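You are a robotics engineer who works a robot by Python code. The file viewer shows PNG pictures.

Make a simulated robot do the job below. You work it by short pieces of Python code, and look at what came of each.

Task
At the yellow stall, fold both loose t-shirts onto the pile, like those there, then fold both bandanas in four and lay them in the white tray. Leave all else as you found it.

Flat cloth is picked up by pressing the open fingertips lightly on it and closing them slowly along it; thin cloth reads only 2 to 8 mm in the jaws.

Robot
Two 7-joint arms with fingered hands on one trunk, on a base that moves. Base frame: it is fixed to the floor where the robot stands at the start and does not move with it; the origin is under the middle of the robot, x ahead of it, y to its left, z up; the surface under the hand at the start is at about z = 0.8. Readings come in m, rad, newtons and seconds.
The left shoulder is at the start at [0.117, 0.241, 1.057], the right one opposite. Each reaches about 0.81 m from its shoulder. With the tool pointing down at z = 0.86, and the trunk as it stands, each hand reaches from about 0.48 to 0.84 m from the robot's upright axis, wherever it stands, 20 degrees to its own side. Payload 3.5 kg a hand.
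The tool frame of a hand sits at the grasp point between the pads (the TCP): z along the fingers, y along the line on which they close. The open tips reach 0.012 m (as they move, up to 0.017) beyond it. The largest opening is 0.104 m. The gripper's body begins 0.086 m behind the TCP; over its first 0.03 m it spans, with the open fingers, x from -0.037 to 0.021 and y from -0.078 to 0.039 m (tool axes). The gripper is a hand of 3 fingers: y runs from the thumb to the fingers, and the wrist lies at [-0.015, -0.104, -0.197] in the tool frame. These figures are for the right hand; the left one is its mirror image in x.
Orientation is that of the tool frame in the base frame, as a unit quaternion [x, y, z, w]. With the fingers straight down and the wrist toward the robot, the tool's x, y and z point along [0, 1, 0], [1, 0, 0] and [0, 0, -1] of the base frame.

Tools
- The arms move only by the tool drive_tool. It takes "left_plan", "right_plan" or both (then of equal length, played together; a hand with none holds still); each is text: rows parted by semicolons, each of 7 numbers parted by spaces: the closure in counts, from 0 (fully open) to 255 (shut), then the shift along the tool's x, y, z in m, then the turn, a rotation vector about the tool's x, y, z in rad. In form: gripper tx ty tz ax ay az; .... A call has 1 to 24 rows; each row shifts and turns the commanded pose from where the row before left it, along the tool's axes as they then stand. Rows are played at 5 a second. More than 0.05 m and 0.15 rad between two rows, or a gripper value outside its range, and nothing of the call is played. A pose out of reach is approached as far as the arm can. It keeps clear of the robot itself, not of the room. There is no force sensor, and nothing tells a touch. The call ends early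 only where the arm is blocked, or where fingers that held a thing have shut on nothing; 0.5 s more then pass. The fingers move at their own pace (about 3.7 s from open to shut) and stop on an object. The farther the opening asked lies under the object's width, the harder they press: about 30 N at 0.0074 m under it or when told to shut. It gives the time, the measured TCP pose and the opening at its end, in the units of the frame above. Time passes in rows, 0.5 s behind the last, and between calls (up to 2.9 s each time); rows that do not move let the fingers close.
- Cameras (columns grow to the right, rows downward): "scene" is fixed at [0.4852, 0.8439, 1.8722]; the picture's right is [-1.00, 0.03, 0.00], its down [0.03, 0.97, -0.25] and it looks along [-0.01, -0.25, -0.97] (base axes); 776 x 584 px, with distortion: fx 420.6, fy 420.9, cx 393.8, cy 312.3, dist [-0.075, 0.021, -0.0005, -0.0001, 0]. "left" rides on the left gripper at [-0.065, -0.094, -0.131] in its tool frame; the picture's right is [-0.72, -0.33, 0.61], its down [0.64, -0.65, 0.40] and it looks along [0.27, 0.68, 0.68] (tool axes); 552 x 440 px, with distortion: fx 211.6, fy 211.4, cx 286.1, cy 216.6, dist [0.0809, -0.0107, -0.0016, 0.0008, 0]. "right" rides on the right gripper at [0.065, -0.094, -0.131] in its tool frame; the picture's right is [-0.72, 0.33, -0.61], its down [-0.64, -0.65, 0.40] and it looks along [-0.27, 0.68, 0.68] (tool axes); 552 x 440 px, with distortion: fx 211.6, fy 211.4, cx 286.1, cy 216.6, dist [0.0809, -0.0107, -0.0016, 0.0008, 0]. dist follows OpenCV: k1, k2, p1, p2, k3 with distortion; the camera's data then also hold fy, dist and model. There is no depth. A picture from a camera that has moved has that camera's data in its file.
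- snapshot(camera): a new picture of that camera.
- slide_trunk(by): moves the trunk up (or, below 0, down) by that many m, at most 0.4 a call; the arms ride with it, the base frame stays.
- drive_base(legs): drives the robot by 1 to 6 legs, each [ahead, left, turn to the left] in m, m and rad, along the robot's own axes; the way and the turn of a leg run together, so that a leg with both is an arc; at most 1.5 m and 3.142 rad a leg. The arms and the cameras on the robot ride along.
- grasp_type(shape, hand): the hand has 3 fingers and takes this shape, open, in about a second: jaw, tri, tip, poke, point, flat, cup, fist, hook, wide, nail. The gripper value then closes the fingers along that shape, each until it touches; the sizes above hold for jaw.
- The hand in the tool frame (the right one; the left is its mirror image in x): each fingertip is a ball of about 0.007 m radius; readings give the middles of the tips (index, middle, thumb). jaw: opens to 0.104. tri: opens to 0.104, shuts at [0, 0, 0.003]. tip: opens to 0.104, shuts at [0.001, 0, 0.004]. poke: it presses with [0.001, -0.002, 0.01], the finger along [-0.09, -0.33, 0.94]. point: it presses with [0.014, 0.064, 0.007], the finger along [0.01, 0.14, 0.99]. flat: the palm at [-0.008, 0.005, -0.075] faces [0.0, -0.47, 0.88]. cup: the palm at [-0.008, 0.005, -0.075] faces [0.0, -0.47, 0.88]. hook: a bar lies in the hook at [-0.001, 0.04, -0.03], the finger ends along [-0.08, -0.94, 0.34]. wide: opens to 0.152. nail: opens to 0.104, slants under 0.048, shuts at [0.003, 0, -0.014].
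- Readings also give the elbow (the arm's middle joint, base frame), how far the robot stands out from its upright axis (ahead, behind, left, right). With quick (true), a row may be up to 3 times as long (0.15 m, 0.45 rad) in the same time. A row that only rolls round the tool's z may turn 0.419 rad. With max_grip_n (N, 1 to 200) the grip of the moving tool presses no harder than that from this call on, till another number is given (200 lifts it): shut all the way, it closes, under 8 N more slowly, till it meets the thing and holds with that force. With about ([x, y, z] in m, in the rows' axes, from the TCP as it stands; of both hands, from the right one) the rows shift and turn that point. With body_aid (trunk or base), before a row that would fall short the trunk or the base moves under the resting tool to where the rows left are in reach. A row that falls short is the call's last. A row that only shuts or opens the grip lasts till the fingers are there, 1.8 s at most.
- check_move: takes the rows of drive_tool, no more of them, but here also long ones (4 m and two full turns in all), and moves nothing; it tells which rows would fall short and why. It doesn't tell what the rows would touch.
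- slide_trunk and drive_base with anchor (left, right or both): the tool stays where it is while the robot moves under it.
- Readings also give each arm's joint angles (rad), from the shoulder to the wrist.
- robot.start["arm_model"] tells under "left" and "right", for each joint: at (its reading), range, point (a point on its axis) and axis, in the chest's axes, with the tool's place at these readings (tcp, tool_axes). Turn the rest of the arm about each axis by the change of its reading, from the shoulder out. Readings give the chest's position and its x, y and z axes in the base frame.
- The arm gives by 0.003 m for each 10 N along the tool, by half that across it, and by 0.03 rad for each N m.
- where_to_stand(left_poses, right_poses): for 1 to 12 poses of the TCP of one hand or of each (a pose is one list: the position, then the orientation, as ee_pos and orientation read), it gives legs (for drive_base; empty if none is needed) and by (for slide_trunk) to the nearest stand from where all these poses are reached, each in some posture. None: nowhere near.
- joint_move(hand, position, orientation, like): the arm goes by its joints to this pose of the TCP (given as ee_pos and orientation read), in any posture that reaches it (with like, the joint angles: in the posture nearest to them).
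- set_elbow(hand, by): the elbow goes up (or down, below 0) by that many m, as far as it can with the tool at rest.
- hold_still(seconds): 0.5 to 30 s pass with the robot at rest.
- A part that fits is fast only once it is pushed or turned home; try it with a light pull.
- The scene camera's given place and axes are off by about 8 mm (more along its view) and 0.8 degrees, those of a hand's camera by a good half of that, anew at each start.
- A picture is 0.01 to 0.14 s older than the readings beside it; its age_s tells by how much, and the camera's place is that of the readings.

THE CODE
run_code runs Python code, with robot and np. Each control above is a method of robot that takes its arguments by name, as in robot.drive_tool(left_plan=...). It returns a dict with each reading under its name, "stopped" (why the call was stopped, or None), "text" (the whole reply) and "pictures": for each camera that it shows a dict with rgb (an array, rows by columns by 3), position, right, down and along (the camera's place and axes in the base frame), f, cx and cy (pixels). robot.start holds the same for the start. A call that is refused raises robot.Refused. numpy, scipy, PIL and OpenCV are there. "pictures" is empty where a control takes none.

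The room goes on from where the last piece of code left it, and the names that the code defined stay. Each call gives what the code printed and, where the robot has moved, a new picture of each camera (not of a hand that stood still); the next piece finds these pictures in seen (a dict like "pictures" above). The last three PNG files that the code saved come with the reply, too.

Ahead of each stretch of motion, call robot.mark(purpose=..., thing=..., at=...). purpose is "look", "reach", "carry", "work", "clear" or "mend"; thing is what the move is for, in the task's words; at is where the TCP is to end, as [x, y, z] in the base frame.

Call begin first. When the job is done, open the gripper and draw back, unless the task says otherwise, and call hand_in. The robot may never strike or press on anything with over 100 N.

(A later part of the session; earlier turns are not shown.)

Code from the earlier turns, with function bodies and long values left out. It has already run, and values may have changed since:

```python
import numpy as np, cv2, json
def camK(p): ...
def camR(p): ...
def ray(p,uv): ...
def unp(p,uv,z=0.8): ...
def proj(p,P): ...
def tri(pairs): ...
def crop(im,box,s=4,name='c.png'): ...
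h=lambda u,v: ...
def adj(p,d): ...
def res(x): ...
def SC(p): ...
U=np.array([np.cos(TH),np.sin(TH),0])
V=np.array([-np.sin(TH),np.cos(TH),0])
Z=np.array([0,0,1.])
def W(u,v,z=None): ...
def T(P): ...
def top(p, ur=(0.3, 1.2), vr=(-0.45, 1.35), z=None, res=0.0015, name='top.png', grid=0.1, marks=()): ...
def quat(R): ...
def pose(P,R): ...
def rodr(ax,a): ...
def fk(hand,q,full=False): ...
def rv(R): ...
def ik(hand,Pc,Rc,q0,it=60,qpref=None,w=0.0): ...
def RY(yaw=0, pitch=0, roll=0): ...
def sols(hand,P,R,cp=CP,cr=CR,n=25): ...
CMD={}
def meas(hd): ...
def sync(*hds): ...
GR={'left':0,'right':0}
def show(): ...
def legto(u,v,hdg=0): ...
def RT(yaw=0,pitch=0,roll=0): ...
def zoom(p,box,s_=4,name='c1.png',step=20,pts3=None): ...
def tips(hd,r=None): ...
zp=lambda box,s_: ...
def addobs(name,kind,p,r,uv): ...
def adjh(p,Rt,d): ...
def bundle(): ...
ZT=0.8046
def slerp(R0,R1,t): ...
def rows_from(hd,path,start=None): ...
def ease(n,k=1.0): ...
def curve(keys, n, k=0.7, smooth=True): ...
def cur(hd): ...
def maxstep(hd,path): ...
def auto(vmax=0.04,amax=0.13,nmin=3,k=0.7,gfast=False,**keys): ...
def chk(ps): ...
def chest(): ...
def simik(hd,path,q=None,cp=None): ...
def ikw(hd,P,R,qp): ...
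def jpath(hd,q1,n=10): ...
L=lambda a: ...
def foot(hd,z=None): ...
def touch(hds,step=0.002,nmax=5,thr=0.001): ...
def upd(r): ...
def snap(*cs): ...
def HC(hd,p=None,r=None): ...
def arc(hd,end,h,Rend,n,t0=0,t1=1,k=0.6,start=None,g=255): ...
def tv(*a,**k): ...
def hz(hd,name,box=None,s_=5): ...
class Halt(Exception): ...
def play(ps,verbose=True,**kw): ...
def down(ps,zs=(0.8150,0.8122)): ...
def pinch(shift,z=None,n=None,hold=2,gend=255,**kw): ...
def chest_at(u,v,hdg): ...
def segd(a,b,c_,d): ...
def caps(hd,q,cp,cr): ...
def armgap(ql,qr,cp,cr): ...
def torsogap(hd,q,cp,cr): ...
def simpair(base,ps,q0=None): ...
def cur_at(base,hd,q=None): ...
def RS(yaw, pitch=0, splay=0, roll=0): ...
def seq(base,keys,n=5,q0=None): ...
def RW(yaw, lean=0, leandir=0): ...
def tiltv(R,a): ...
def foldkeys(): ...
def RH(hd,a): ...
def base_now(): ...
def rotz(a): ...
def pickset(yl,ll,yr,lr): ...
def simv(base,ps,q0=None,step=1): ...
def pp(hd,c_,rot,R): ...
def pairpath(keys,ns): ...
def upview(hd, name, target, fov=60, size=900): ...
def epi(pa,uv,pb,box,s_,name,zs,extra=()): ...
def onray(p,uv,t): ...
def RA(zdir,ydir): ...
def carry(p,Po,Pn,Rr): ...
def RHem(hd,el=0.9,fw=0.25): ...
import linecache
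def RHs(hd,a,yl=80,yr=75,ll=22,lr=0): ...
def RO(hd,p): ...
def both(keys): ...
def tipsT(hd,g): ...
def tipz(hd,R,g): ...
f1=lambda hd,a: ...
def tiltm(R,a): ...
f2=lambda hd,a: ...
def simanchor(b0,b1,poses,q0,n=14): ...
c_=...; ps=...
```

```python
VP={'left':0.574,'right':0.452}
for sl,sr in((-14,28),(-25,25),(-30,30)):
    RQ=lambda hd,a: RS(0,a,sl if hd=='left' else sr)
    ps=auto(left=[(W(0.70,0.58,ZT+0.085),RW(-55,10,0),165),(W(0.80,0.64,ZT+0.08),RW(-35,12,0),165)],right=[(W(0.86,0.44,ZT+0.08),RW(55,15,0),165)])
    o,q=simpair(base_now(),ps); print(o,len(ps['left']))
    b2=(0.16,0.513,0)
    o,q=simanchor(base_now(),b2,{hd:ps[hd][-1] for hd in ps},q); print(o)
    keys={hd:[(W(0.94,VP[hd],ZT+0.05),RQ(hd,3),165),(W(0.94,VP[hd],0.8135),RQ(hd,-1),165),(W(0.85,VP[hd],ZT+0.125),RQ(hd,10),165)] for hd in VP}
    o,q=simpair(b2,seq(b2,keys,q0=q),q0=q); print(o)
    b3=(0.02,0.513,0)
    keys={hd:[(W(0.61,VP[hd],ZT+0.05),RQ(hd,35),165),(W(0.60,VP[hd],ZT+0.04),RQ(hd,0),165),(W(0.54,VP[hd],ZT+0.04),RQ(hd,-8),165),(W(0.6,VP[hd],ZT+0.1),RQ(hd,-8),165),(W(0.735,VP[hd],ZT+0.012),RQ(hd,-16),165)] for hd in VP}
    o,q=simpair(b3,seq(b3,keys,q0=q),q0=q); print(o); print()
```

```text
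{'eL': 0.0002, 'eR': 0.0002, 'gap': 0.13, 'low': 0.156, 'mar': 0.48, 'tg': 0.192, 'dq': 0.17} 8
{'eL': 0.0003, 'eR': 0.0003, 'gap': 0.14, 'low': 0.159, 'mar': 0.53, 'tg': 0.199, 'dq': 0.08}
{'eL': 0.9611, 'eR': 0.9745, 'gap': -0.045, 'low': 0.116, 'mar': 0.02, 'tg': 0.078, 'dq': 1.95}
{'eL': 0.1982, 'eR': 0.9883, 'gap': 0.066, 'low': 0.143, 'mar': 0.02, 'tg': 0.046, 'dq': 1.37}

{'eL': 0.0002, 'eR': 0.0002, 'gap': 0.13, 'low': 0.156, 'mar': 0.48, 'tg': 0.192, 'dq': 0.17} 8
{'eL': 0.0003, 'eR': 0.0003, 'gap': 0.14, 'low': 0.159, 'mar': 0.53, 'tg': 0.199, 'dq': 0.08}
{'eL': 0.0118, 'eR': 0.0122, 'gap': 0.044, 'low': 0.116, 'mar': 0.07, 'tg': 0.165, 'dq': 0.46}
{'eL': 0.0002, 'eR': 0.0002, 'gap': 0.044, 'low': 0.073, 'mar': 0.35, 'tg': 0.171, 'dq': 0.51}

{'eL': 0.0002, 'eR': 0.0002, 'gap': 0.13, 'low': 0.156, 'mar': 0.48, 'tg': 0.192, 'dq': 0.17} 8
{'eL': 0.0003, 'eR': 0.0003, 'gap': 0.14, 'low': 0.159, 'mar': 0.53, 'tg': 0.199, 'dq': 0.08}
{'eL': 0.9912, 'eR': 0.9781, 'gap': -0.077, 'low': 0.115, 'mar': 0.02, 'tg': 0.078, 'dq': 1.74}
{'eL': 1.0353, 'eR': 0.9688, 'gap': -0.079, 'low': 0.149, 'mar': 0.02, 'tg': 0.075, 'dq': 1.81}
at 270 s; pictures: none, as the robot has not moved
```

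```python
RQ=lambda hd,a: RS(0,a,-23 if hd=='left' else 23)
VP={'left':0.577,'right':0.452}; UH={'left':0.943,'right':0.936}; G3=165
ps=auto(left=[(W(0.70,0.58,ZT+0.085),RW(-55,10,0),G3),(W(0.80,0.63,ZT+0.08),RW(-35,12,0),G3)],right=[(W(0.87,0.45,ZT+0.08),RW(55,15,0),G3)])
o,q=simpair(base_now(),ps); c_=chk(ps); print(o,c_)
b2=(0.16,0.515,0)
o1,q=simanchor(base_now(),b2,{hd:ps[hd][-1] for hd in ps},q); print(o1)
keys={hd:[(W(UH[hd],VP[hd],ZT+0.05),RQ(hd,8),165),(W(UH[hd],VP[hd],0.8135),RQ(hd,5),165),(W(0.85,VP[hd],ZT+0.125),RQ(hd,10),165)] for hd in VP}
o2,q=simpair(b2,seq(b2,keys,q0=q,n=8),q0=q); print(o2)
if 'short' not in c_ and max(o2['eL'],o2['eR'])<0.002 and o2['gap']>0.02:
    robot.mark(purpose='reach',thing='orange t-shirt, hem',at=L(W(UH['left'],VP['left'],ZT+0.01)))
    r=play(ps,verbose=False)
    r=upd(robot.drive_base(legs=[legto(*b2)],anchor='both')); sync(); show()
    ps=auto(**{hd:[(W(UH[hd]-0.004,VP[hd],ZT+0.05),RQ(hd,7),G3)] for hd in VP},vmax=0.035)
    o,q=simpair(base_now(),ps); c_=chk(ps); print(o,c_)
    if 'short' not in c_ and o['gap']>0.015:
        r=play(ps); snap('left','right')
        zoom(HC('right'),(130,110,420,380),3,'c1.png',pts3=np.r_[tips('right'),foot('right',ZT+0.007)])
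        zoom(HC('left'),(170,110,460,380),3,'c2.png',pts3=np.r_[tips('left'),foot('left',ZT+0.007)])
        print(T(tips('left')).round(3),T(tips('right')).round(3)); tv((0.46,1.0),(0.3,0.72),0.0006)
```

```text
{'eL': 0.0002, 'eR': 0.0002, 'gap': 0.125, 'low': 0.156, 'mar': 0.46, 'tg': 0.19, 'dq': 0.16} every row is in reach
{'eL': 0.0003, 'eR': 0.0003, 'gap': 0.125, 'low': 0.159, 'mar': 0.52, 'tg': 0.197, 'dq': 0.08}
{'eL': 0.0002, 'eR': 0.0001, 'gap': 0.039, 'low': 0.11, 'mar': 0.44, 'tg': 0.19, 'dq': 0.22}
t 276.2 stopped None base uv [0.157 0.518] hdg -0.5 chest [0.257 0.516 1.061]
left uvz [0.8001 0.6264 0.8851] err [0. 0. 0.] rot 0.0 w 0.0376 elbow [0.53 0.93 1.02] q [ 1.67  0.7  -1.32  1.78  0.99 -1.04  0.5 ] tips [[-0.006, 0.0257, 0.0039], [0.0112, 0.0247, 0.0049], [0.0, -0.0262, 0.0027]]
right uvz [0.8688 0.4459 0.8846] err [0. 0. 0.] rot 0.0 w 0.0363 elbow [0.56 0.17 1.04] q [ 1.77  0.44 -1.42  1.26  1.4  -0.85 -0.2 ] tips [[0.0059, 0.0263, 0.0046], [-0.0111, 0.0269, 0.0052], [-0.0004, -0.0262, 0.003]]
{'eL': 0.0001, 'eR': 0.0002, 'gap': 0.039, 'low': 0.146, 'mar': 0.52, 'tg': 0.197, 'dq': 0.24} every row is in reach
t 277.8 stopped None base uv [0.157 0.518] hdg -0.5 chest [0.257 0.516 1.061]
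left uvz [0.9384 0.5765 0.8544] err [-0.6 -0.5 -0.2] rot 0.4 w 0.0376 elbow [0.58 0.76 1.02] q [ 1.72  0.12 -1.28  0.73  1.08 -0.93  0.22] tips [[-0.006, 0.0257, 0.0039], [0.0112, 0.0247, 0.0049], [0.0, -0.0262, 0.0027]]
right uvz [0.9315 0.4516 0.8545] err [-0.5 -0.4 -0.1] rot 0.3 w 0.0363 elbow [0.58 0.26 1.04] q [ 1.77  0.15 -1.45  0.79  1.19 -0.88  0.3 ] tips [[0.0059, 0.0263, 0.0046], [-0.0111, 0.0269, 0.0052], [-0.0004, -0.0262, 0.003]]
[[0.96  0.561 0.853]
 [0.966 0.577 0.853]
 [0.915 0.587 0.849]] [[0.954 0.467 0.852]
 [0.961 0.452 0.853]
 [0.908 0.441 0.849]]
at 278 s; pictures: scene, right, left, c1.png, c2.png, top.png
```

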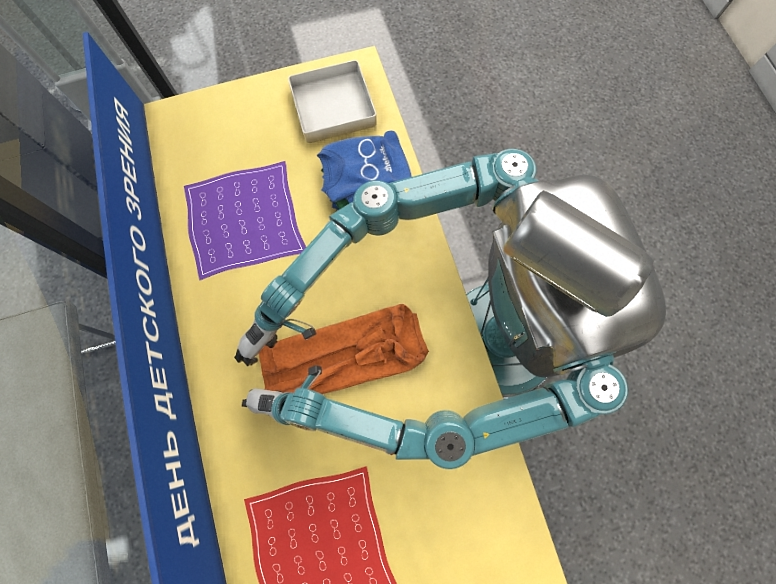

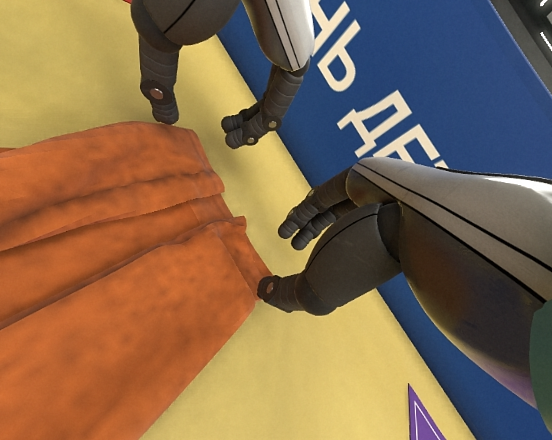

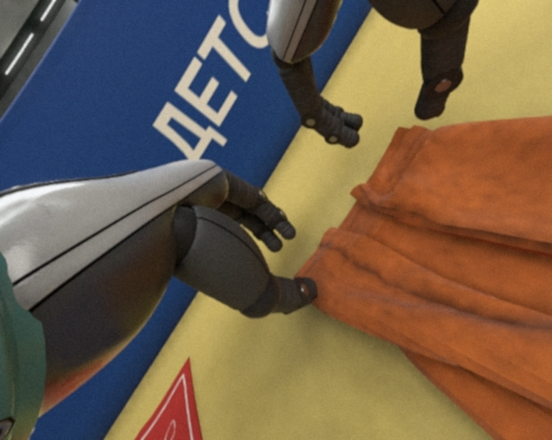

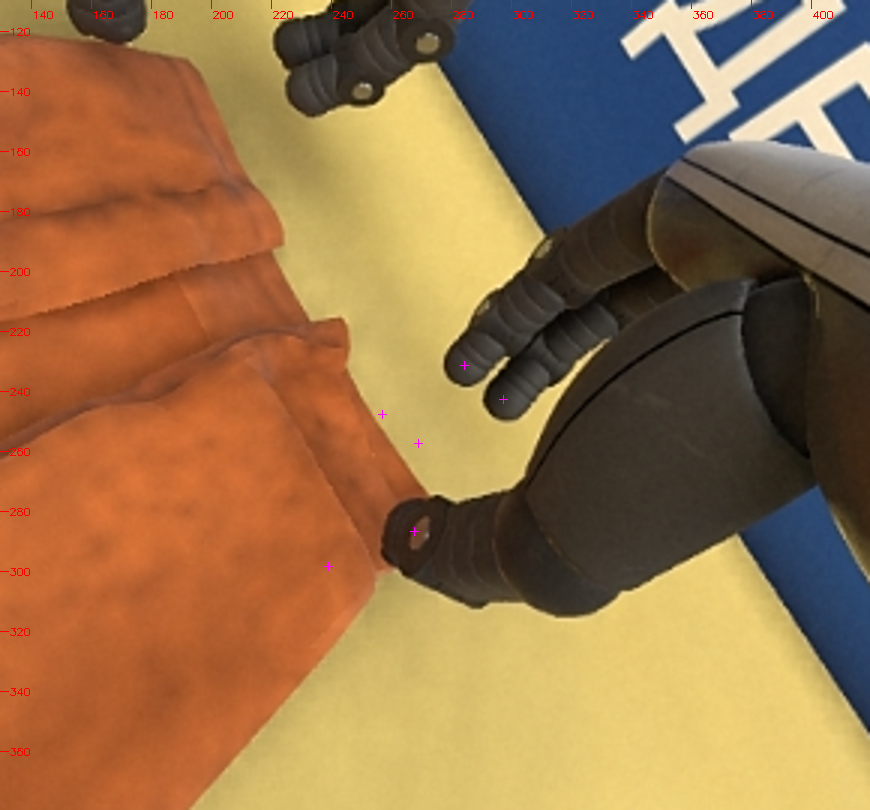

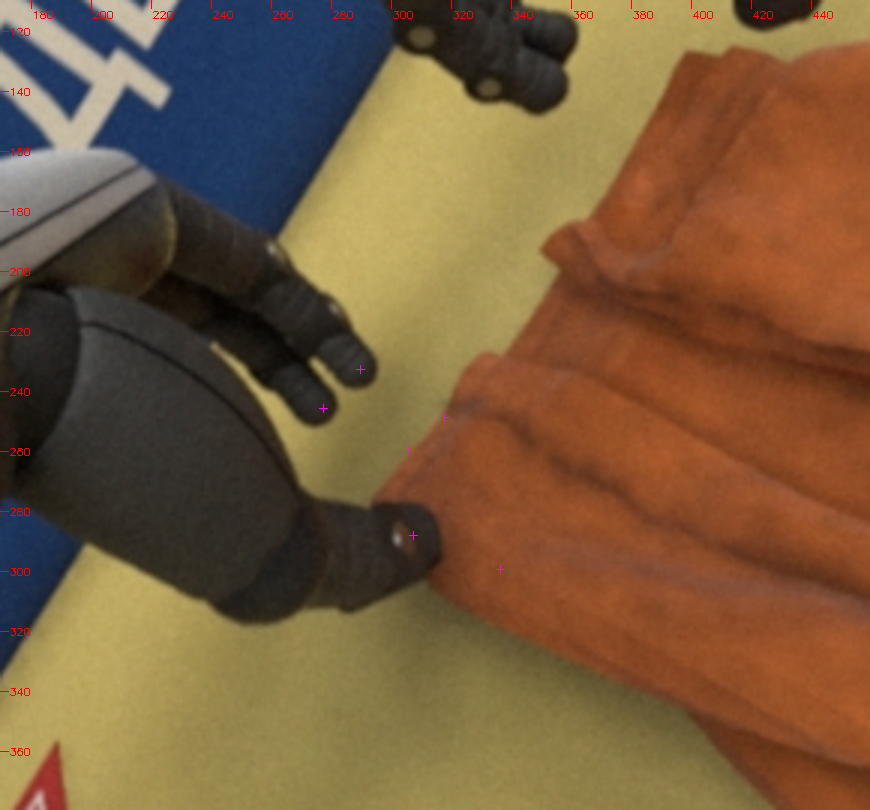

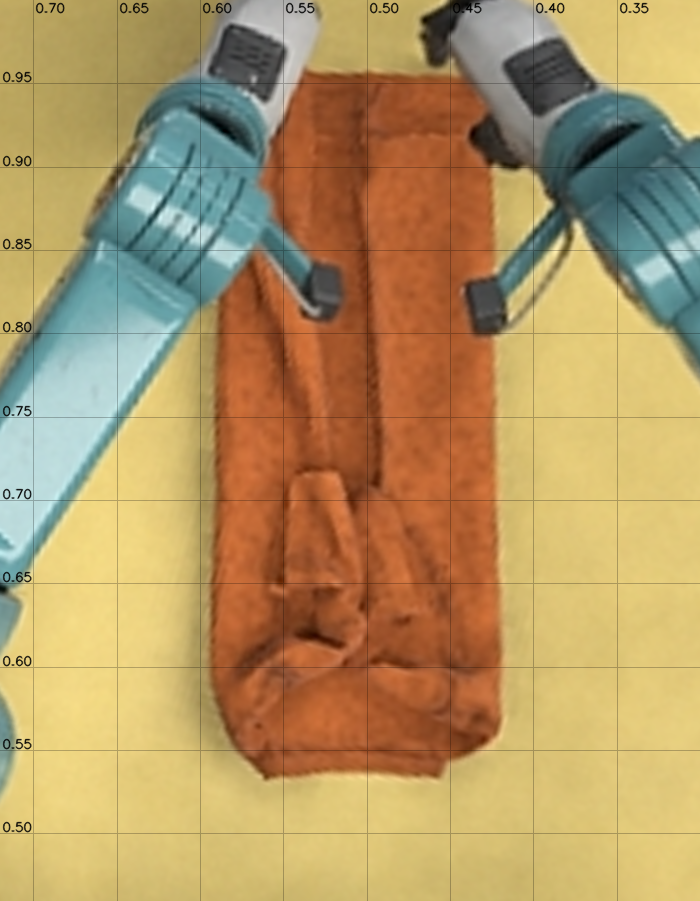

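```python
VP={'left':0.572,'right':0.451}; UH={'left':0.940,'right':0.932}
ps=down(auto(**{hd:[(W(UH[hd],VP[hd],0.823),RQ(hd,3),G3)] for hd in VP},vmax=0.012,k=0.9),zs=(0.8180,0.8148))
o,q=simpair(base_now(),ps); c_=chk(ps); print(o,c_)
if 'short' not in c_ and o['gap']>0.015:
    r=play(ps)
    robot.mark(purpose='work',thing='orange t-shirt, fold in half',at=L(W(0.61,VP['left'],ZT+0.05)))
    r=pinch({'left':-0.013,'right':-0.013},z=0.8135,max_grip_n=14)
    ps=auto(left=[(W(0.912,0.575,ZT+0.055),RQ('left',6),255),(W(0.86,0.572,ZT+0.115),RQ('left',12),255)],right=[(W(0.905,0.448,ZT+0.055),RQ('right',6),255),(W(0.855,0.447,ZT+0.115),RQ('right',12),255)],vmax=0.025)
    r=play(ps); hz('left','c1.png',(170,60,552,420),2); hz('right','c2.png',(0,60,400,420),2)
```

```text
{'eL': 0.0002, 'eR': 0.0003, 'gap': 0.035, 'low': 0.115, 'mar': 0.36, 'tg': 0.181, 'dq': 0.11} every row is in reach
t 279.4 stopped None base uv [0.157 0.518] hdg -0.5 chest [0.256 0.516 1.061]
left uvz [0.94   0.5716 0.8152] err [-0.  -0.4  0.4] rot 0.3 w 0.0378 elbow [0.58 0.72 1.02] q [ 1.69 -0.02 -1.23  0.44  1.14 -0.87  0.05] tips [[-0.006, 0.0257, 0.0039], [0.0112, 0.0247, 0.0049], [0.0, -0.0262, 0.0027]]
right uvz [0.9319 0.4514 0.8168] err [-0.1  0.4  2. ] rot 0.2 w 0.037 elbow [0.58 0.29 1.02] q [ 1.72  0.05 -1.4   0.57  1.26 -0.86  0.14] tips [[0.0059, 0.0263, 0.0046], [-0.0111, 0.0269, 0.0052], [0.0, -0.0268, 0.0033]]
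t 281.8 stopped None base uv [0.157 0.518] hdg -0.5 chest [0.257 0.516 1.061]
left uvz [0.9282 0.5766 0.814 ] err [ 0.1 -0.4  0.5] rot 0.4 w 0.0116 elbow [0.58 0.76 1.01] q [ 1.66  0.1  -1.26  0.68  1.08 -0.92  0.2 ] tips [[-0.0057, 0.0119, 0.0035], [0.0108, 0.0093, 0.003], [-0.0029, -0.0058, 0.0004]]
right uvz [0.9206 0.4465 0.8147] err [0.5 0.6 1.2] rot 0.1 w 0.0093 elbow [0.57 0.26 1.02] q [ 1.71  0.14 -1.43  0.75  1.21 -0.88  0.26] tips [[0.0067, 0.0092, 0.0037], [-0.0105, 0.01, 0.0029], [0.0018, -0.0059, 0.0001]]
t 283.7 stopped None base uv [0.157 0.518] hdg -0.5 chest [0.257 0.516 1.06 ]
left uvz [0.8605 0.5723 0.9192] err [ 0.5  0.3 -0.4] rot 0.4 w 0.0114 elbow [0.57 0.85 1.04] q [ 1.78  0.41 -1.34  1.45  0.91 -1.13  0.69] tips [[-0.0057, 0.0119, 0.0035], [0.0099, 0.0092, 0.003], [-0.0029, -0.0058, 0.0004]]
right uvz [0.8555 0.4471 0.9194] err [ 0.5  0.1 -0.2] rot 0.2 w 0.0089 elbow [0.56 0.17 1.07] q [ 1.88  0.44 -1.5   1.48  1.   -1.04  0.74] tips [[0.0067, 0.0092, 0.0037], [-0.0101, 0.0092, 0.0029], [0.0018, -0.0059, 0.0001]]
at 284 s; pictures: scene, right, left, c1.png, c2.png
```

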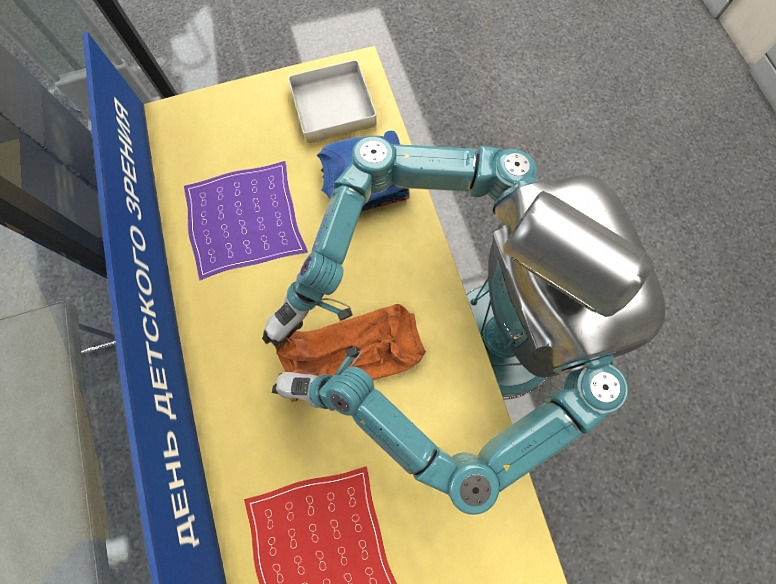

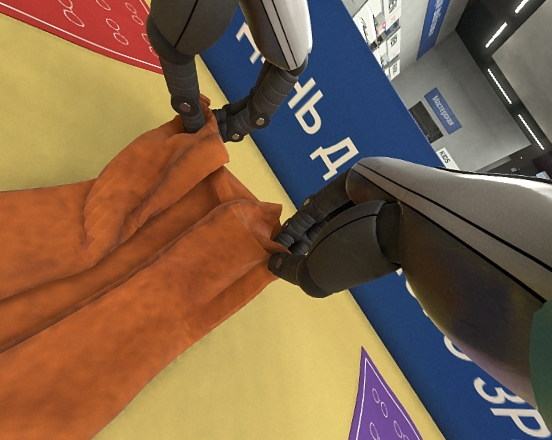

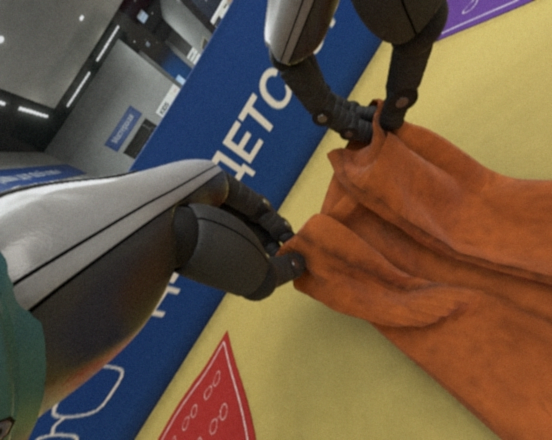

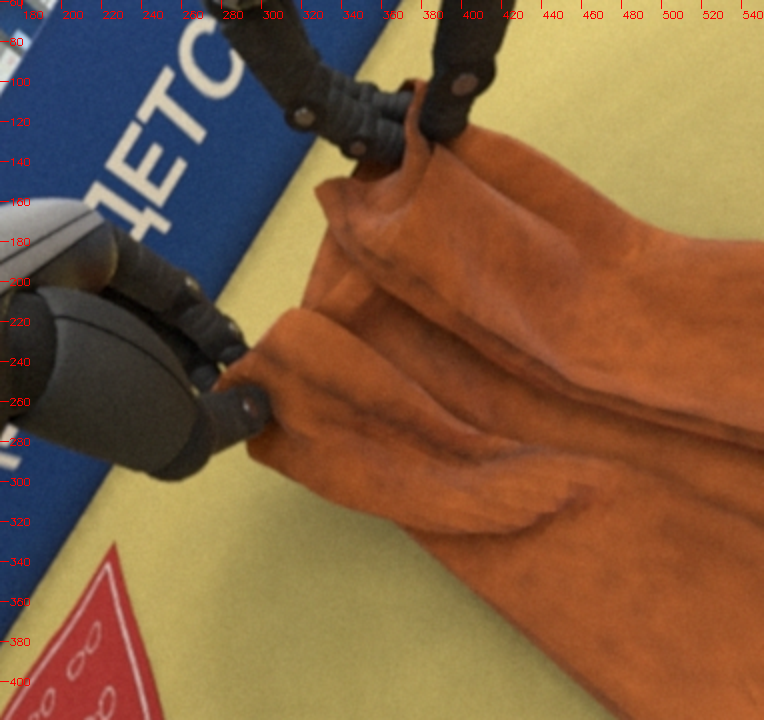

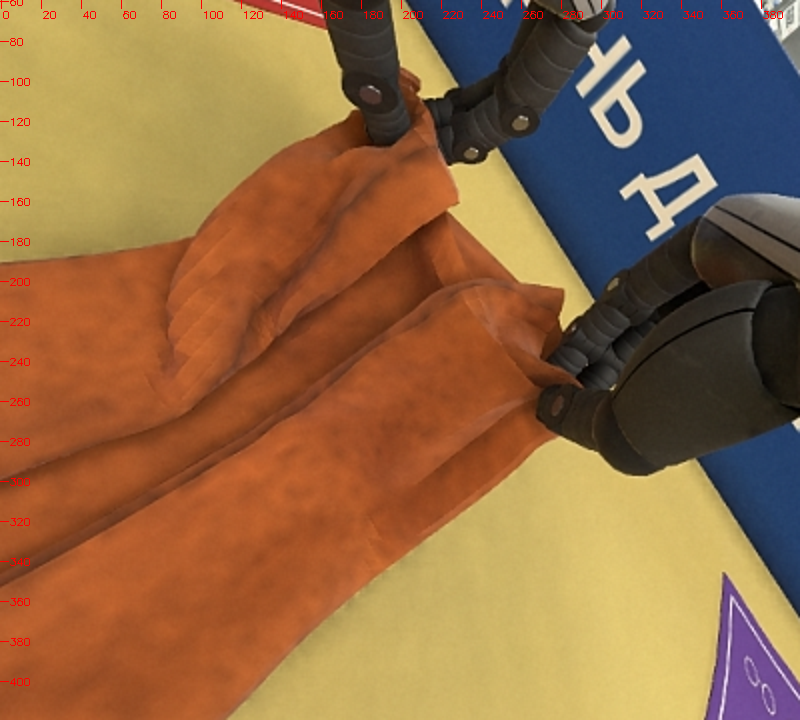

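```python
VP={'left':0.570,'right':0.446}
ps=auto(left=[(W(0.815,VP['left'],ZT+0.132),RQ('left',17),255)],right=[(W(0.812,VP['right'],ZT+0.132),RQ('right',17),255)],vmax=0.025,k=0.3)
r=play(ps,verbose=False)
r=upd(robot.drive_base(legs=[legto(0.025,0.516,-0.3)])); sync(); show()
ps=auto(left=[(W(0.64,VP['left'],ZT+0.098),RQ('left',28),255),(W(0.615,VP['left'],ZT+0.062),RQ('left',36),255)],right=[(W(0.637,VP['right'],ZT+0.098),RQ('right',28),255),(W(0.612,VP['right'],ZT+0.062),RQ('right',36),255)],vmax=0.022)
o,q=simpair(base_now(),ps); c_=chk(ps); print(o,c_)
if 'short' not in c_ and o['gap']>0.015:
    r=play(ps); tv((0.46,0.86),(0.3,0.72),0.0005,z=0.815)
```

```text
t 286.5 stopped None base uv [0.025 0.513] hdg -0.3 chest [0.125 0.513 1.06 ]
left uvz [0.6828 0.5711 0.9376] err [0. 0. 0.] rot 0.0 w 0.0114 elbow [0.42 0.87 1.04] q [ 1.77  0.5  -1.33  1.74  0.79 -1.24  0.85] tips [[-0.0057, 0.0119, 0.0035], [0.0099, 0.0092, 0.003], [-0.0022, -0.0049, 0.0002]]
right uvz [0.6809 0.4472 0.9373] err [0. 0. 0.] rot 0.0 w 0.0089 elbow [0.42 0.14 1.07] q [ 1.89  0.55 -1.48  1.77  0.85 -1.14  0.92] tips [[0.0067, 0.0092, 0.0037], [-0.0101, 0.0092, 0.0029], [0.0018, -0.0059, 0.0001]]
{'eL': 0.0, 'eR': 0.0, 'gap': 0.037, 'low': 0.082, 'mar': 0.32, 'tg': 0.163, 'dq': 0.16} every row is in reach
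t 289.1 stopped None base uv [0.024 0.513] hdg -0.3 chest [0.125 0.513 1.06 ]
left uvz [0.6156 0.5704 0.8669] err [0.6 0.4 0.3] rot 0.2 w 0.0114 elbow [0.39 0.9  0.97] q [ 1.51  0.61 -1.51  2.17  0.05 -1.33  1.19] tips [[-0.0057, 0.0119, 0.0035], [0.0099, 0.0092, 0.003], [-0.0022, -0.0049, 0.0002]]
right uvz [0.6119 0.4458 0.8665] err [-0.1 -0.2 -0.1] rot 0.1 w 0.0089 elbow [0.4  0.11 1.  ] q [ 1.63  0.65 -1.64  2.2   0.06 -1.32  1.3 ] tips [[0.0061, 0.01, 0.0029], [-0.0101, 0.0092, 0.0029], [0.0018, -0.0059, 0.0001]]
at 289 s; pictures: scene, right, left, top.png
```

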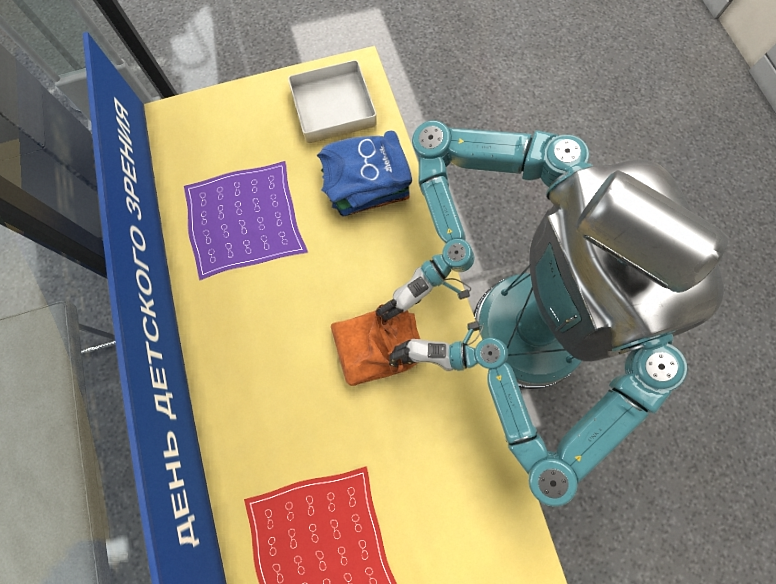

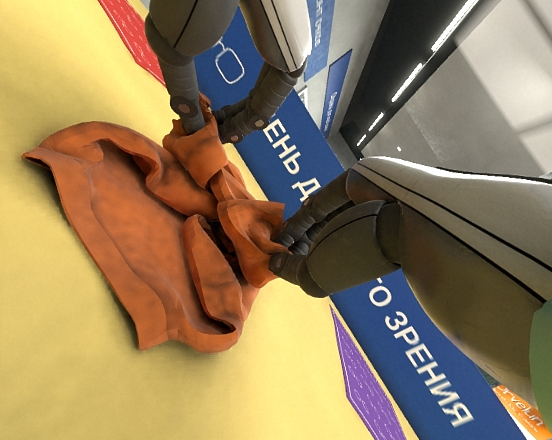

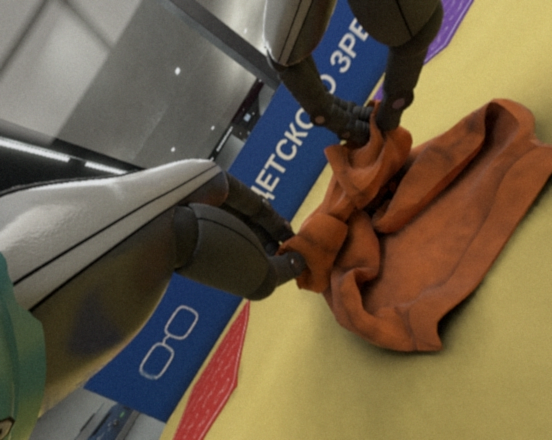

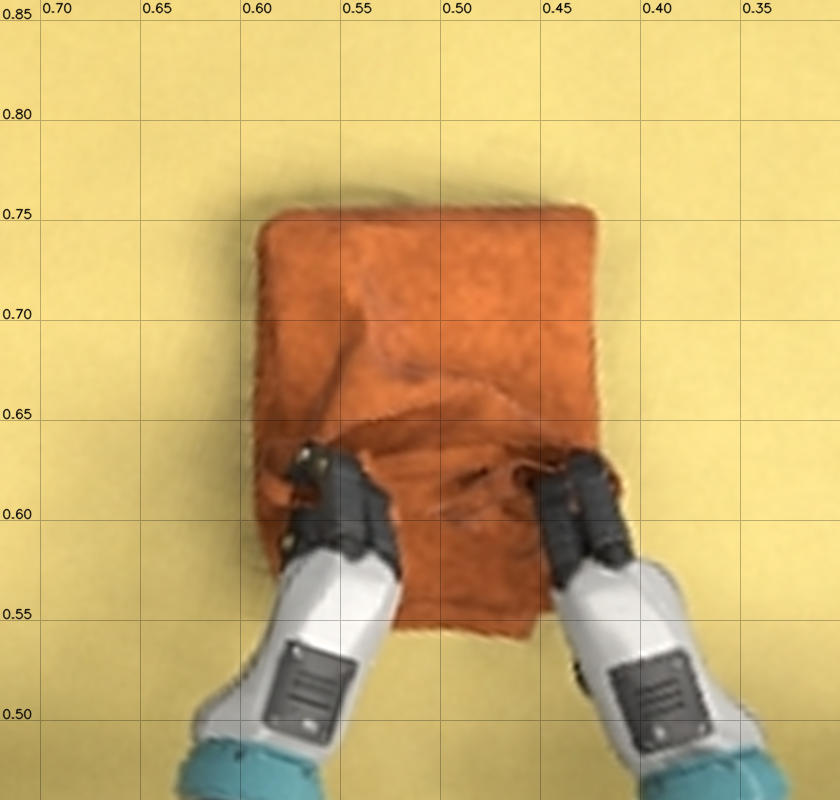

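```python
ps=auto(left=[(W(0.594,VP['left'],ZT+0.043),RQ('left',40),255)],right=[(W(0.592,VP['right'],ZT+0.041),RQ('right',40),255)],vmax=0.012,k=0.8)
o,q=simpair(base_now(),ps); c_=chk(ps); print(o,c_)
if 'short' not in c_ and o['gap']>0.015:
    r=play(ps,verbose=False)
    robot.mark(purpose='clear',thing='orange t-shirt',at=L(W(0.53,VP['left'],ZT+0.085)))
    ps={}
    for hd in VP:
        P,R=CMD[hd]; p=[]; vv=VP[hd]
        for i in range(1,7): p.append((P+R[:,1]*0.002*i,R,255-19*i))
        p+=curve([p[-1],(W(0.604,vv,ZT+0.048),RQ(hd,12),140),(W(0.58,vv,ZT+0.039),RQ(hd,-5),140),(W(0.53,vv,ZT+0.036),RQ(hd,-8),140),(W(0.525,vv,ZT+0.085),RQ(hd,-4),140)],16,k=0.3)
        ps[hd]=p
    o,q=simpair(base_now(),ps); c_=chk(ps);print(c_,[maxstep(hd,ps[hd]) for hd in ps],o)
    if 'short' not in c_ and o['gap']>0.015:
        r=play(ps); tv((0.46,0.86),(0.3,0.72),0.0005,z=0.82)
```

```text
{'eL': 0.0003, 'eR': 0.0002, 'gap': 0.038, 'low': 0.05, 'mar': 0.27, 'tg': 0.147, 'dq': 0.07} every row is in reach
every row is in reach [(np.float64(0.02582099985647244), np.float64(0.08152298763658138)), (np.float64(0.025820999856472356), np.float64(0.08152298763657864))] {'eL': 0.0001, 'eR': 0.0001, 'gap': 0.028, 'low': 0.051, 'mar': 0.28, 'tg': 0.148, 'dq': 0.13}
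t 295.8 stopped None base uv [0.024 0.513] hdg -0.3 chest [0.124 0.513 1.062]
left uvz [0.5253 0.5705 0.8897] err [0.3 0.5 0.1] rot 0.1 w 0.045 elbow [0.41 0.89 1.03] q [ 1.7   0.57 -1.29  2.12  1.07 -1.52  1.09] tips [[-0.0059, 0.0298, 0.0041], [0.011, 0.0297, 0.0028], [0.0001, -0.0314, 0.0034]]
right uvz [0.5245 0.4454 0.8893] err [-0.5 -0.6 -0.3] rot 0.3 w 0.0446 elbow [0.4  0.12 1.06] q [ 1.86  0.64 -1.46  2.14  1.13 -1.39  1.14] tips [[0.0057, 0.0308, 0.0035], [-0.0112, 0.0306, 0.0037], [0.0005, -0.0313, 0.003]]
at 296 s; pictures: scene, right, left, top.png
```

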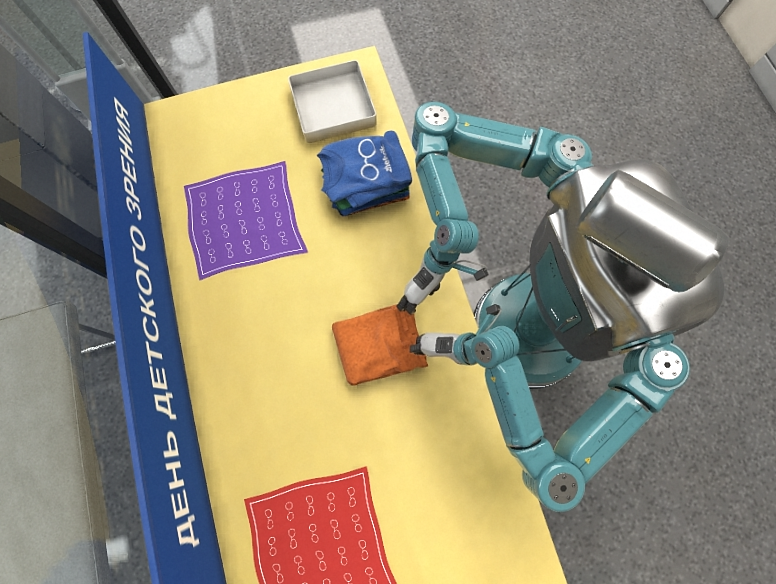

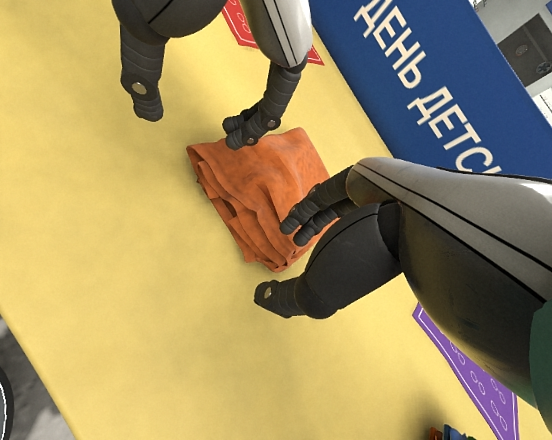

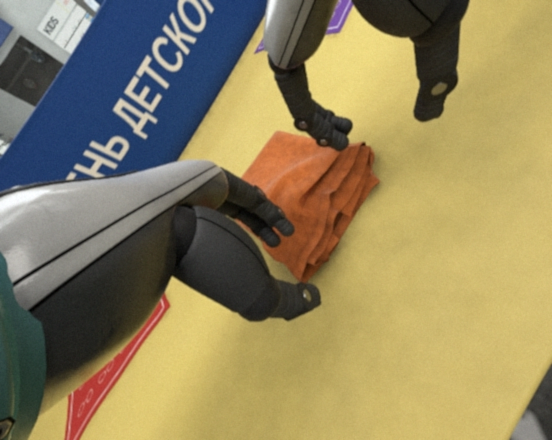

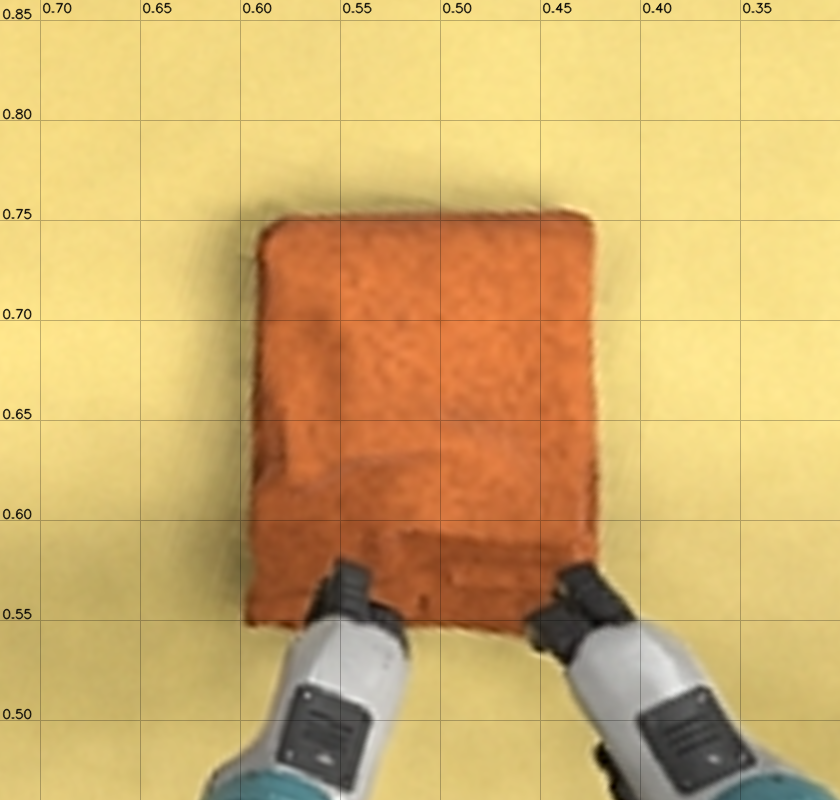

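```python
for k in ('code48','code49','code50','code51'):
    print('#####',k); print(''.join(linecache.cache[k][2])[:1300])
G2=150; VP={'left':0.569,'right':0.447}
for hd in VP: print(hd,(tipz(hd,RQ(hd,-15),G2)*1000).round(1),(tipz(hd,RQ(hd,-15),230)*1000).round(1))
robot.mark(purpose='reach',thing='orange t-shirt, folded edge',at=L(W(0.736,VP['left'],0.82)))
ps=auto(**{hd:[(W(0.66,VP[hd],ZT+0.085),RQ(hd,-10),G2),(W(0.736,VP[hd],ZT+0.055),RQ(hd,-15),G2)] for hd in VP},vmax=0.035)
o,q=simpair(base_now(),ps); c_=chk(ps);print(o,c_,len(ps['left']))
if 'short' not in c_ and o['gap']>0.015:
    r=play(ps); snap('left','right')
    zoom(HC('right'),(100,80,420,380),3,'c1.png',pts3=np.r_[tips('right'),foot('right',ZT+0.007)])
    zoom(HC('left'),(170,80,490,380),3,'c2.png',pts3=np.r_[tips('left'),foot('left',ZT+0.007)])
    print(T(tips('left')).round(3),T(tips('right')).round(3))
```

```text
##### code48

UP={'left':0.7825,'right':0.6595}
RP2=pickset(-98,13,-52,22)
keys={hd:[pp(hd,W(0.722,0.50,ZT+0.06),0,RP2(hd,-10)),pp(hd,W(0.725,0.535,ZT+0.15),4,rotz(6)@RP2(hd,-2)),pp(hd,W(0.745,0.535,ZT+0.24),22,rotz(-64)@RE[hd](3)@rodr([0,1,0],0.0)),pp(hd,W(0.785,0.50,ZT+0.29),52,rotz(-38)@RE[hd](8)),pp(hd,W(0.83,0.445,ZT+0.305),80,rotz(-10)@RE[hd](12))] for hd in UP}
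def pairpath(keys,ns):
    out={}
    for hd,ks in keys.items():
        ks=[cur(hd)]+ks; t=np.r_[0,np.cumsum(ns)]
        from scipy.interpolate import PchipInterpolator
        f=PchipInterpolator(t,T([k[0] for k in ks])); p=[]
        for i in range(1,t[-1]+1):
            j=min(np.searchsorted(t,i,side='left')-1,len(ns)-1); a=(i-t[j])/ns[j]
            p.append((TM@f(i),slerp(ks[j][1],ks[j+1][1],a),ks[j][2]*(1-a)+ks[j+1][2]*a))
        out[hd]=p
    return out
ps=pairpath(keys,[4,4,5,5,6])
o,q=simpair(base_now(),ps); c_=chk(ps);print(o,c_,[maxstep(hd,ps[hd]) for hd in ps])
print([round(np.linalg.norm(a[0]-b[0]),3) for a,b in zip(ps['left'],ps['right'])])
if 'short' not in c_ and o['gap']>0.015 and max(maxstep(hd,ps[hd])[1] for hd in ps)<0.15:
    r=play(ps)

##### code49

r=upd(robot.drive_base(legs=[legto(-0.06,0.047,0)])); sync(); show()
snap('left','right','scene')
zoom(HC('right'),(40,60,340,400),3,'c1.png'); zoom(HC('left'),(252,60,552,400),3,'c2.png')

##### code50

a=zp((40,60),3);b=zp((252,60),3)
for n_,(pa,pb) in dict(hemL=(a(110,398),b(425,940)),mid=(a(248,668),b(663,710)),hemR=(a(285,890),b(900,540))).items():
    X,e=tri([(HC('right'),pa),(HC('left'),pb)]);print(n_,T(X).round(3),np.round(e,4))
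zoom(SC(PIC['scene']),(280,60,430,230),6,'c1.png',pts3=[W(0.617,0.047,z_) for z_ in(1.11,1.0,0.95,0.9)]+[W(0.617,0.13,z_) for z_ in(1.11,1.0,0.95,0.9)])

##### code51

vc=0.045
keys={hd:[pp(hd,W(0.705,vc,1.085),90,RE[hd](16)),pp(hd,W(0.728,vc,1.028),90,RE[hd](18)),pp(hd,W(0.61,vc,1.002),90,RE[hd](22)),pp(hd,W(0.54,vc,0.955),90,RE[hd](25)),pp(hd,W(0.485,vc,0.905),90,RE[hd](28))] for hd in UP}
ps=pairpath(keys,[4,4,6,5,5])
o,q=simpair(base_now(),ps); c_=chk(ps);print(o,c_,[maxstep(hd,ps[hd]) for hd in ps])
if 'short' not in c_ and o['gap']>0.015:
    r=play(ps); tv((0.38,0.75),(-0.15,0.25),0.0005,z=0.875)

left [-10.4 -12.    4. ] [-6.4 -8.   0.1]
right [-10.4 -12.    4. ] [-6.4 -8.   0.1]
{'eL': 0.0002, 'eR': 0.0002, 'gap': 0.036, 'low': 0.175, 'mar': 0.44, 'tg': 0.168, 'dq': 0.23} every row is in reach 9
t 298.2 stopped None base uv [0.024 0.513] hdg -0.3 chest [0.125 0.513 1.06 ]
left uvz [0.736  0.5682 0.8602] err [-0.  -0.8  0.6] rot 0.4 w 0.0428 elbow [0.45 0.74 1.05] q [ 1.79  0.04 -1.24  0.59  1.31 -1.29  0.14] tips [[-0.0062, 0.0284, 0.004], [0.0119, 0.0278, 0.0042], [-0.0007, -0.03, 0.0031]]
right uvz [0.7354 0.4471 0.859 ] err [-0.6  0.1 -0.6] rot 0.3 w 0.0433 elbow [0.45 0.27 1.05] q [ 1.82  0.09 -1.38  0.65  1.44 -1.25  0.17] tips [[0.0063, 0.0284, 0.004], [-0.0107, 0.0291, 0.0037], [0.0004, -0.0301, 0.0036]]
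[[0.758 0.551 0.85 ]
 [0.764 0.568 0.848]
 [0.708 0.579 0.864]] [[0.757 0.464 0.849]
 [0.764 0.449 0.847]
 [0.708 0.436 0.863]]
at 298 s; pictures: scene, right, left, c1.png, c2.png
```

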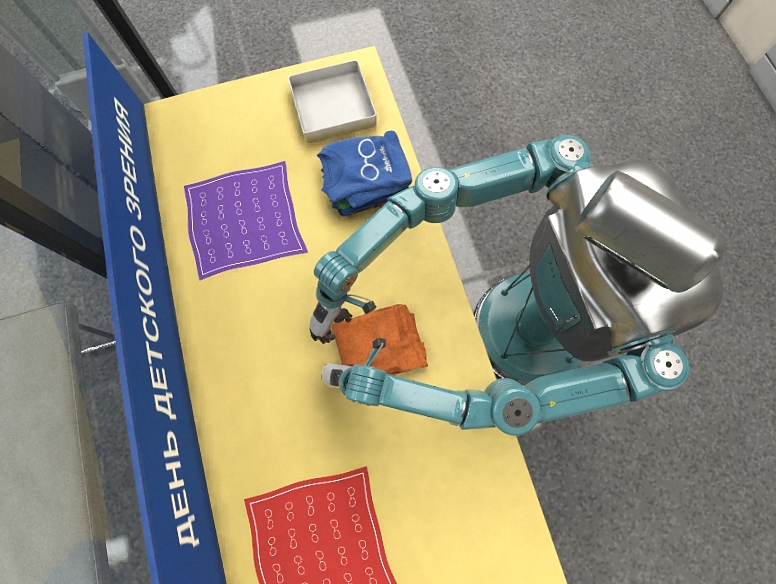

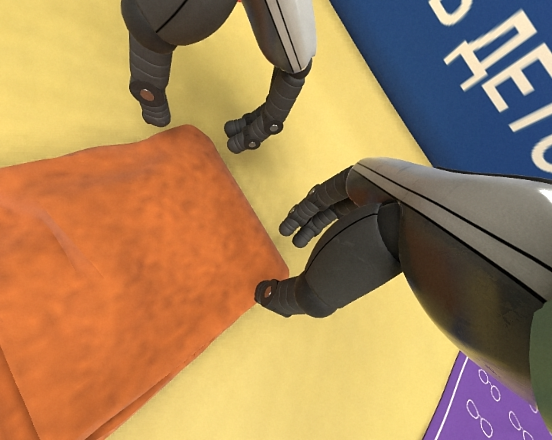

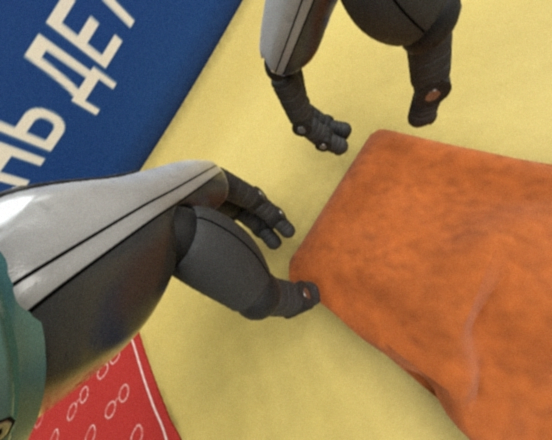

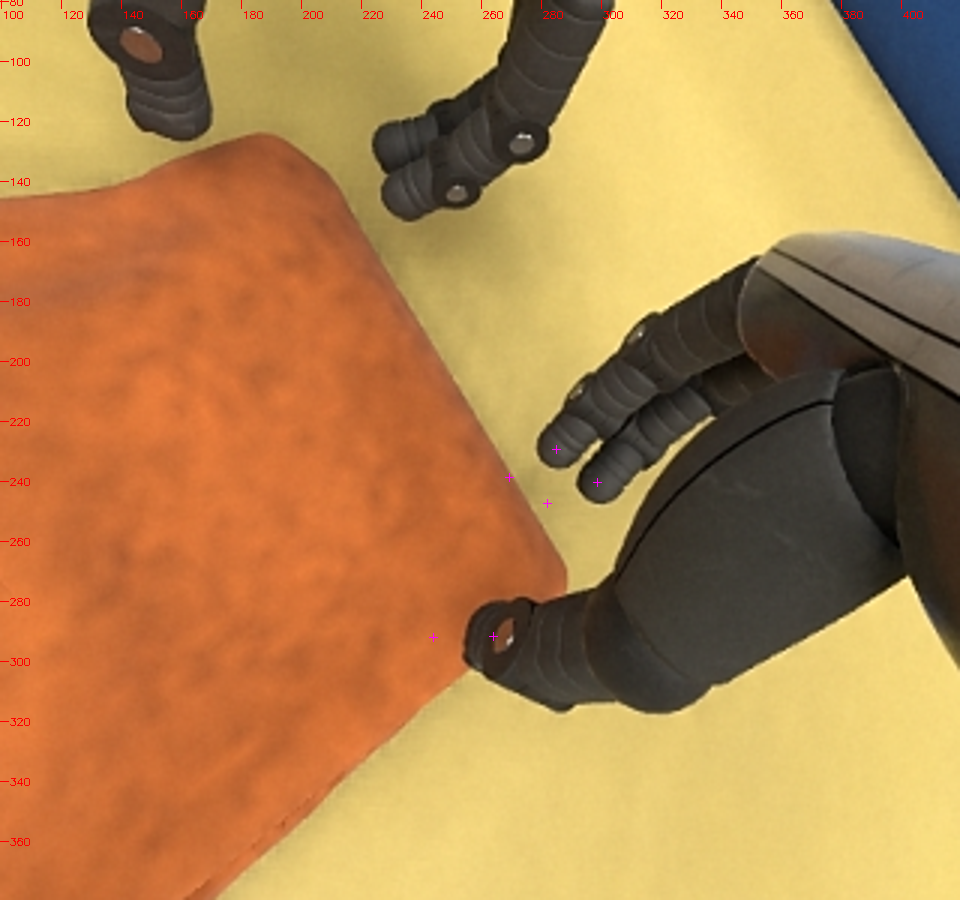

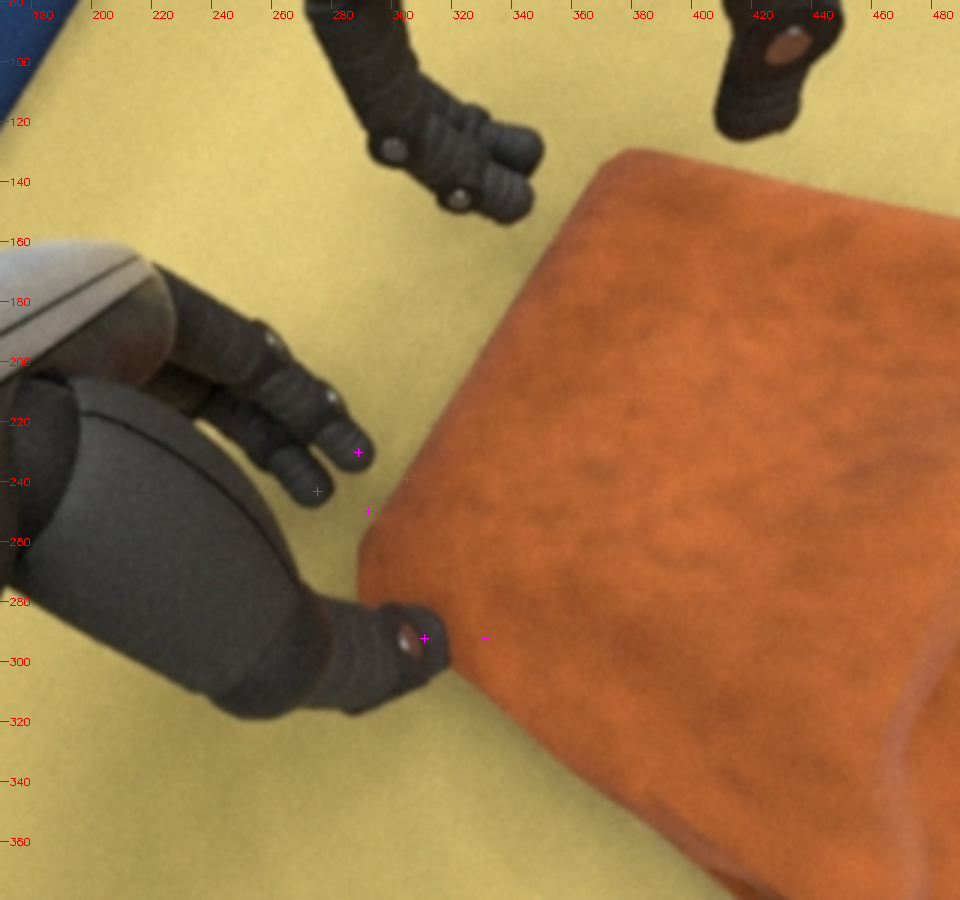

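```python
ps=auto(**{hd:[(W(0.739,VP[hd],0.8215),RQ(hd,-15),G2)] for hd in VP},vmax=0.011,k=0.9)
c_=chk(ps); print(c_)
if 'short' not in c_:
    r=play(ps)
    robot.mark(purpose='carry',thing='orange t-shirt',at=L(W(0.462,0.108,0.915)))
    ps={}
    for hd in VP:
        P,R=CMD[hd]; n=9
        p=[(P-U*0.005*i/n+Z*(0.8165-P[2])*i/n,R,G2+(255-G2)*i/n) for i in range(1,n+1)]; ps[hd]=p+[p[-1]]*2
    r=play(ps,max_grip_n=14)
    if min(r['left_width'],r['right_width'])>0.004:
        ps=auto(**{hd:[(W(0.722,VP[hd],ZT+0.06),RQ(hd,-11),255),(W(0.685,VP[hd],ZT+0.15),RQ(hd,-2),255),(W(0.67,VP[hd],ZT+0.24),RQ(hd,6),255),(W(0.70,VP[hd],ZT+0.34),RQ(hd,12),255)] for hd in VP},vmax=0.03)
        o,q=simpair(base_now(),ps); c_=chk(ps);print(o,c_,len(ps['left']))
        if 'short' not in c_: r=play(ps)
```

```text
every row is in reach
t 299.7 stopped None base uv [0.024 0.513] hdg -0.3 chest [0.125 0.513 1.06 ]
left uvz [0.7389 0.5691 0.8214] err [-0.1  0.1 -0.1] rot 0.4 w 0.0429 elbow [0.45 0.73 1.03] q [ 1.73  0.02 -1.24  0.55  1.28 -1.22  0.11] tips [[-0.0062, 0.0284, 0.004], [0.0119, 0.0278, 0.0042], [-0.0007, -0.03, 0.0031]]
right uvz [0.7386 0.4476 0.8212] err [-0.4  0.6 -0.3] rot 0.3 w 0.0433 elbow [0.45 0.28 1.03] q [ 1.76  0.07 -1.38  0.6   1.42 -1.18  0.13] tips [[0.0063, 0.0284, 0.004], [-0.0107, 0.0291, 0.0037], [0.0004, -0.0301, 0.0036]]
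t 302.7 stopped None base uv [0.024 0.513] hdg -0.3 chest [0.125 0.513 1.06 ]
left uvz [0.7343 0.5693 0.8173] err [0.3 0.3 0.8] rot 0.3 w 0.0143 elbow [0.44 0.74 1.02] q [ 1.71  0.06 -1.24  0.63  1.27 -1.22  0.16] tips [[-0.0061, 0.0113, 0.0032], [0.01, 0.0113, 0.0022], [-0.0008, -0.0077, 0.0003]]
right uvz [0.7337 0.4467 0.8174] err [-0.3 -0.3  0.9] rot 0.4 w 0.0133 elbow [0.45 0.27 1.03] q [ 1.74  0.11 -1.39  0.68  1.4  -1.18  0.18] tips [[0.0061, 0.0129, 0.0032], [-0.0112, 0.0135, 0.0029], [0.0011, -0.0071, 0.0008]]
{'eL': 0.0002, 'eR': 0.0002, 'gap': 0.036, 'low': 0.154, 'mar': 0.49, 'tg': 0.177, 'dq': 0.12} every row is in reach 17
t 306.7 stopped None base uv [0.024 0.513] hdg -0.3 chest [0.125 0.513 1.06 ]
left uvz [0.6989 0.5696 1.145 ] err [-1.1  0.6  0.4] rot 0.1 w 0.0084 elbow [0.42 0.8  1.16] q [ 2.18  0.26 -1.15  1.16  1.2  -1.45  0.46] tips [[-0.0068, 0.011, 0.004], [0.0111, 0.0103, 0.0028], [-0.001, -0.0064, 0.0024]]
right uvz [0.6987 0.4464 1.1445] err [-1.3 -0.6 -0.1] rot 0.2 w 0.0101 elbow [0.41 0.21 1.18] q [ 2.26  0.31 -1.3   1.18  1.33 -1.37  0.47] tips [[0.0057, 0.0119, 0.0037], [-0.0112, 0.012, 0.0026], [0.0011, -0.0071, 0.0008]]
at 307 s; pictures: scene, right, left
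```

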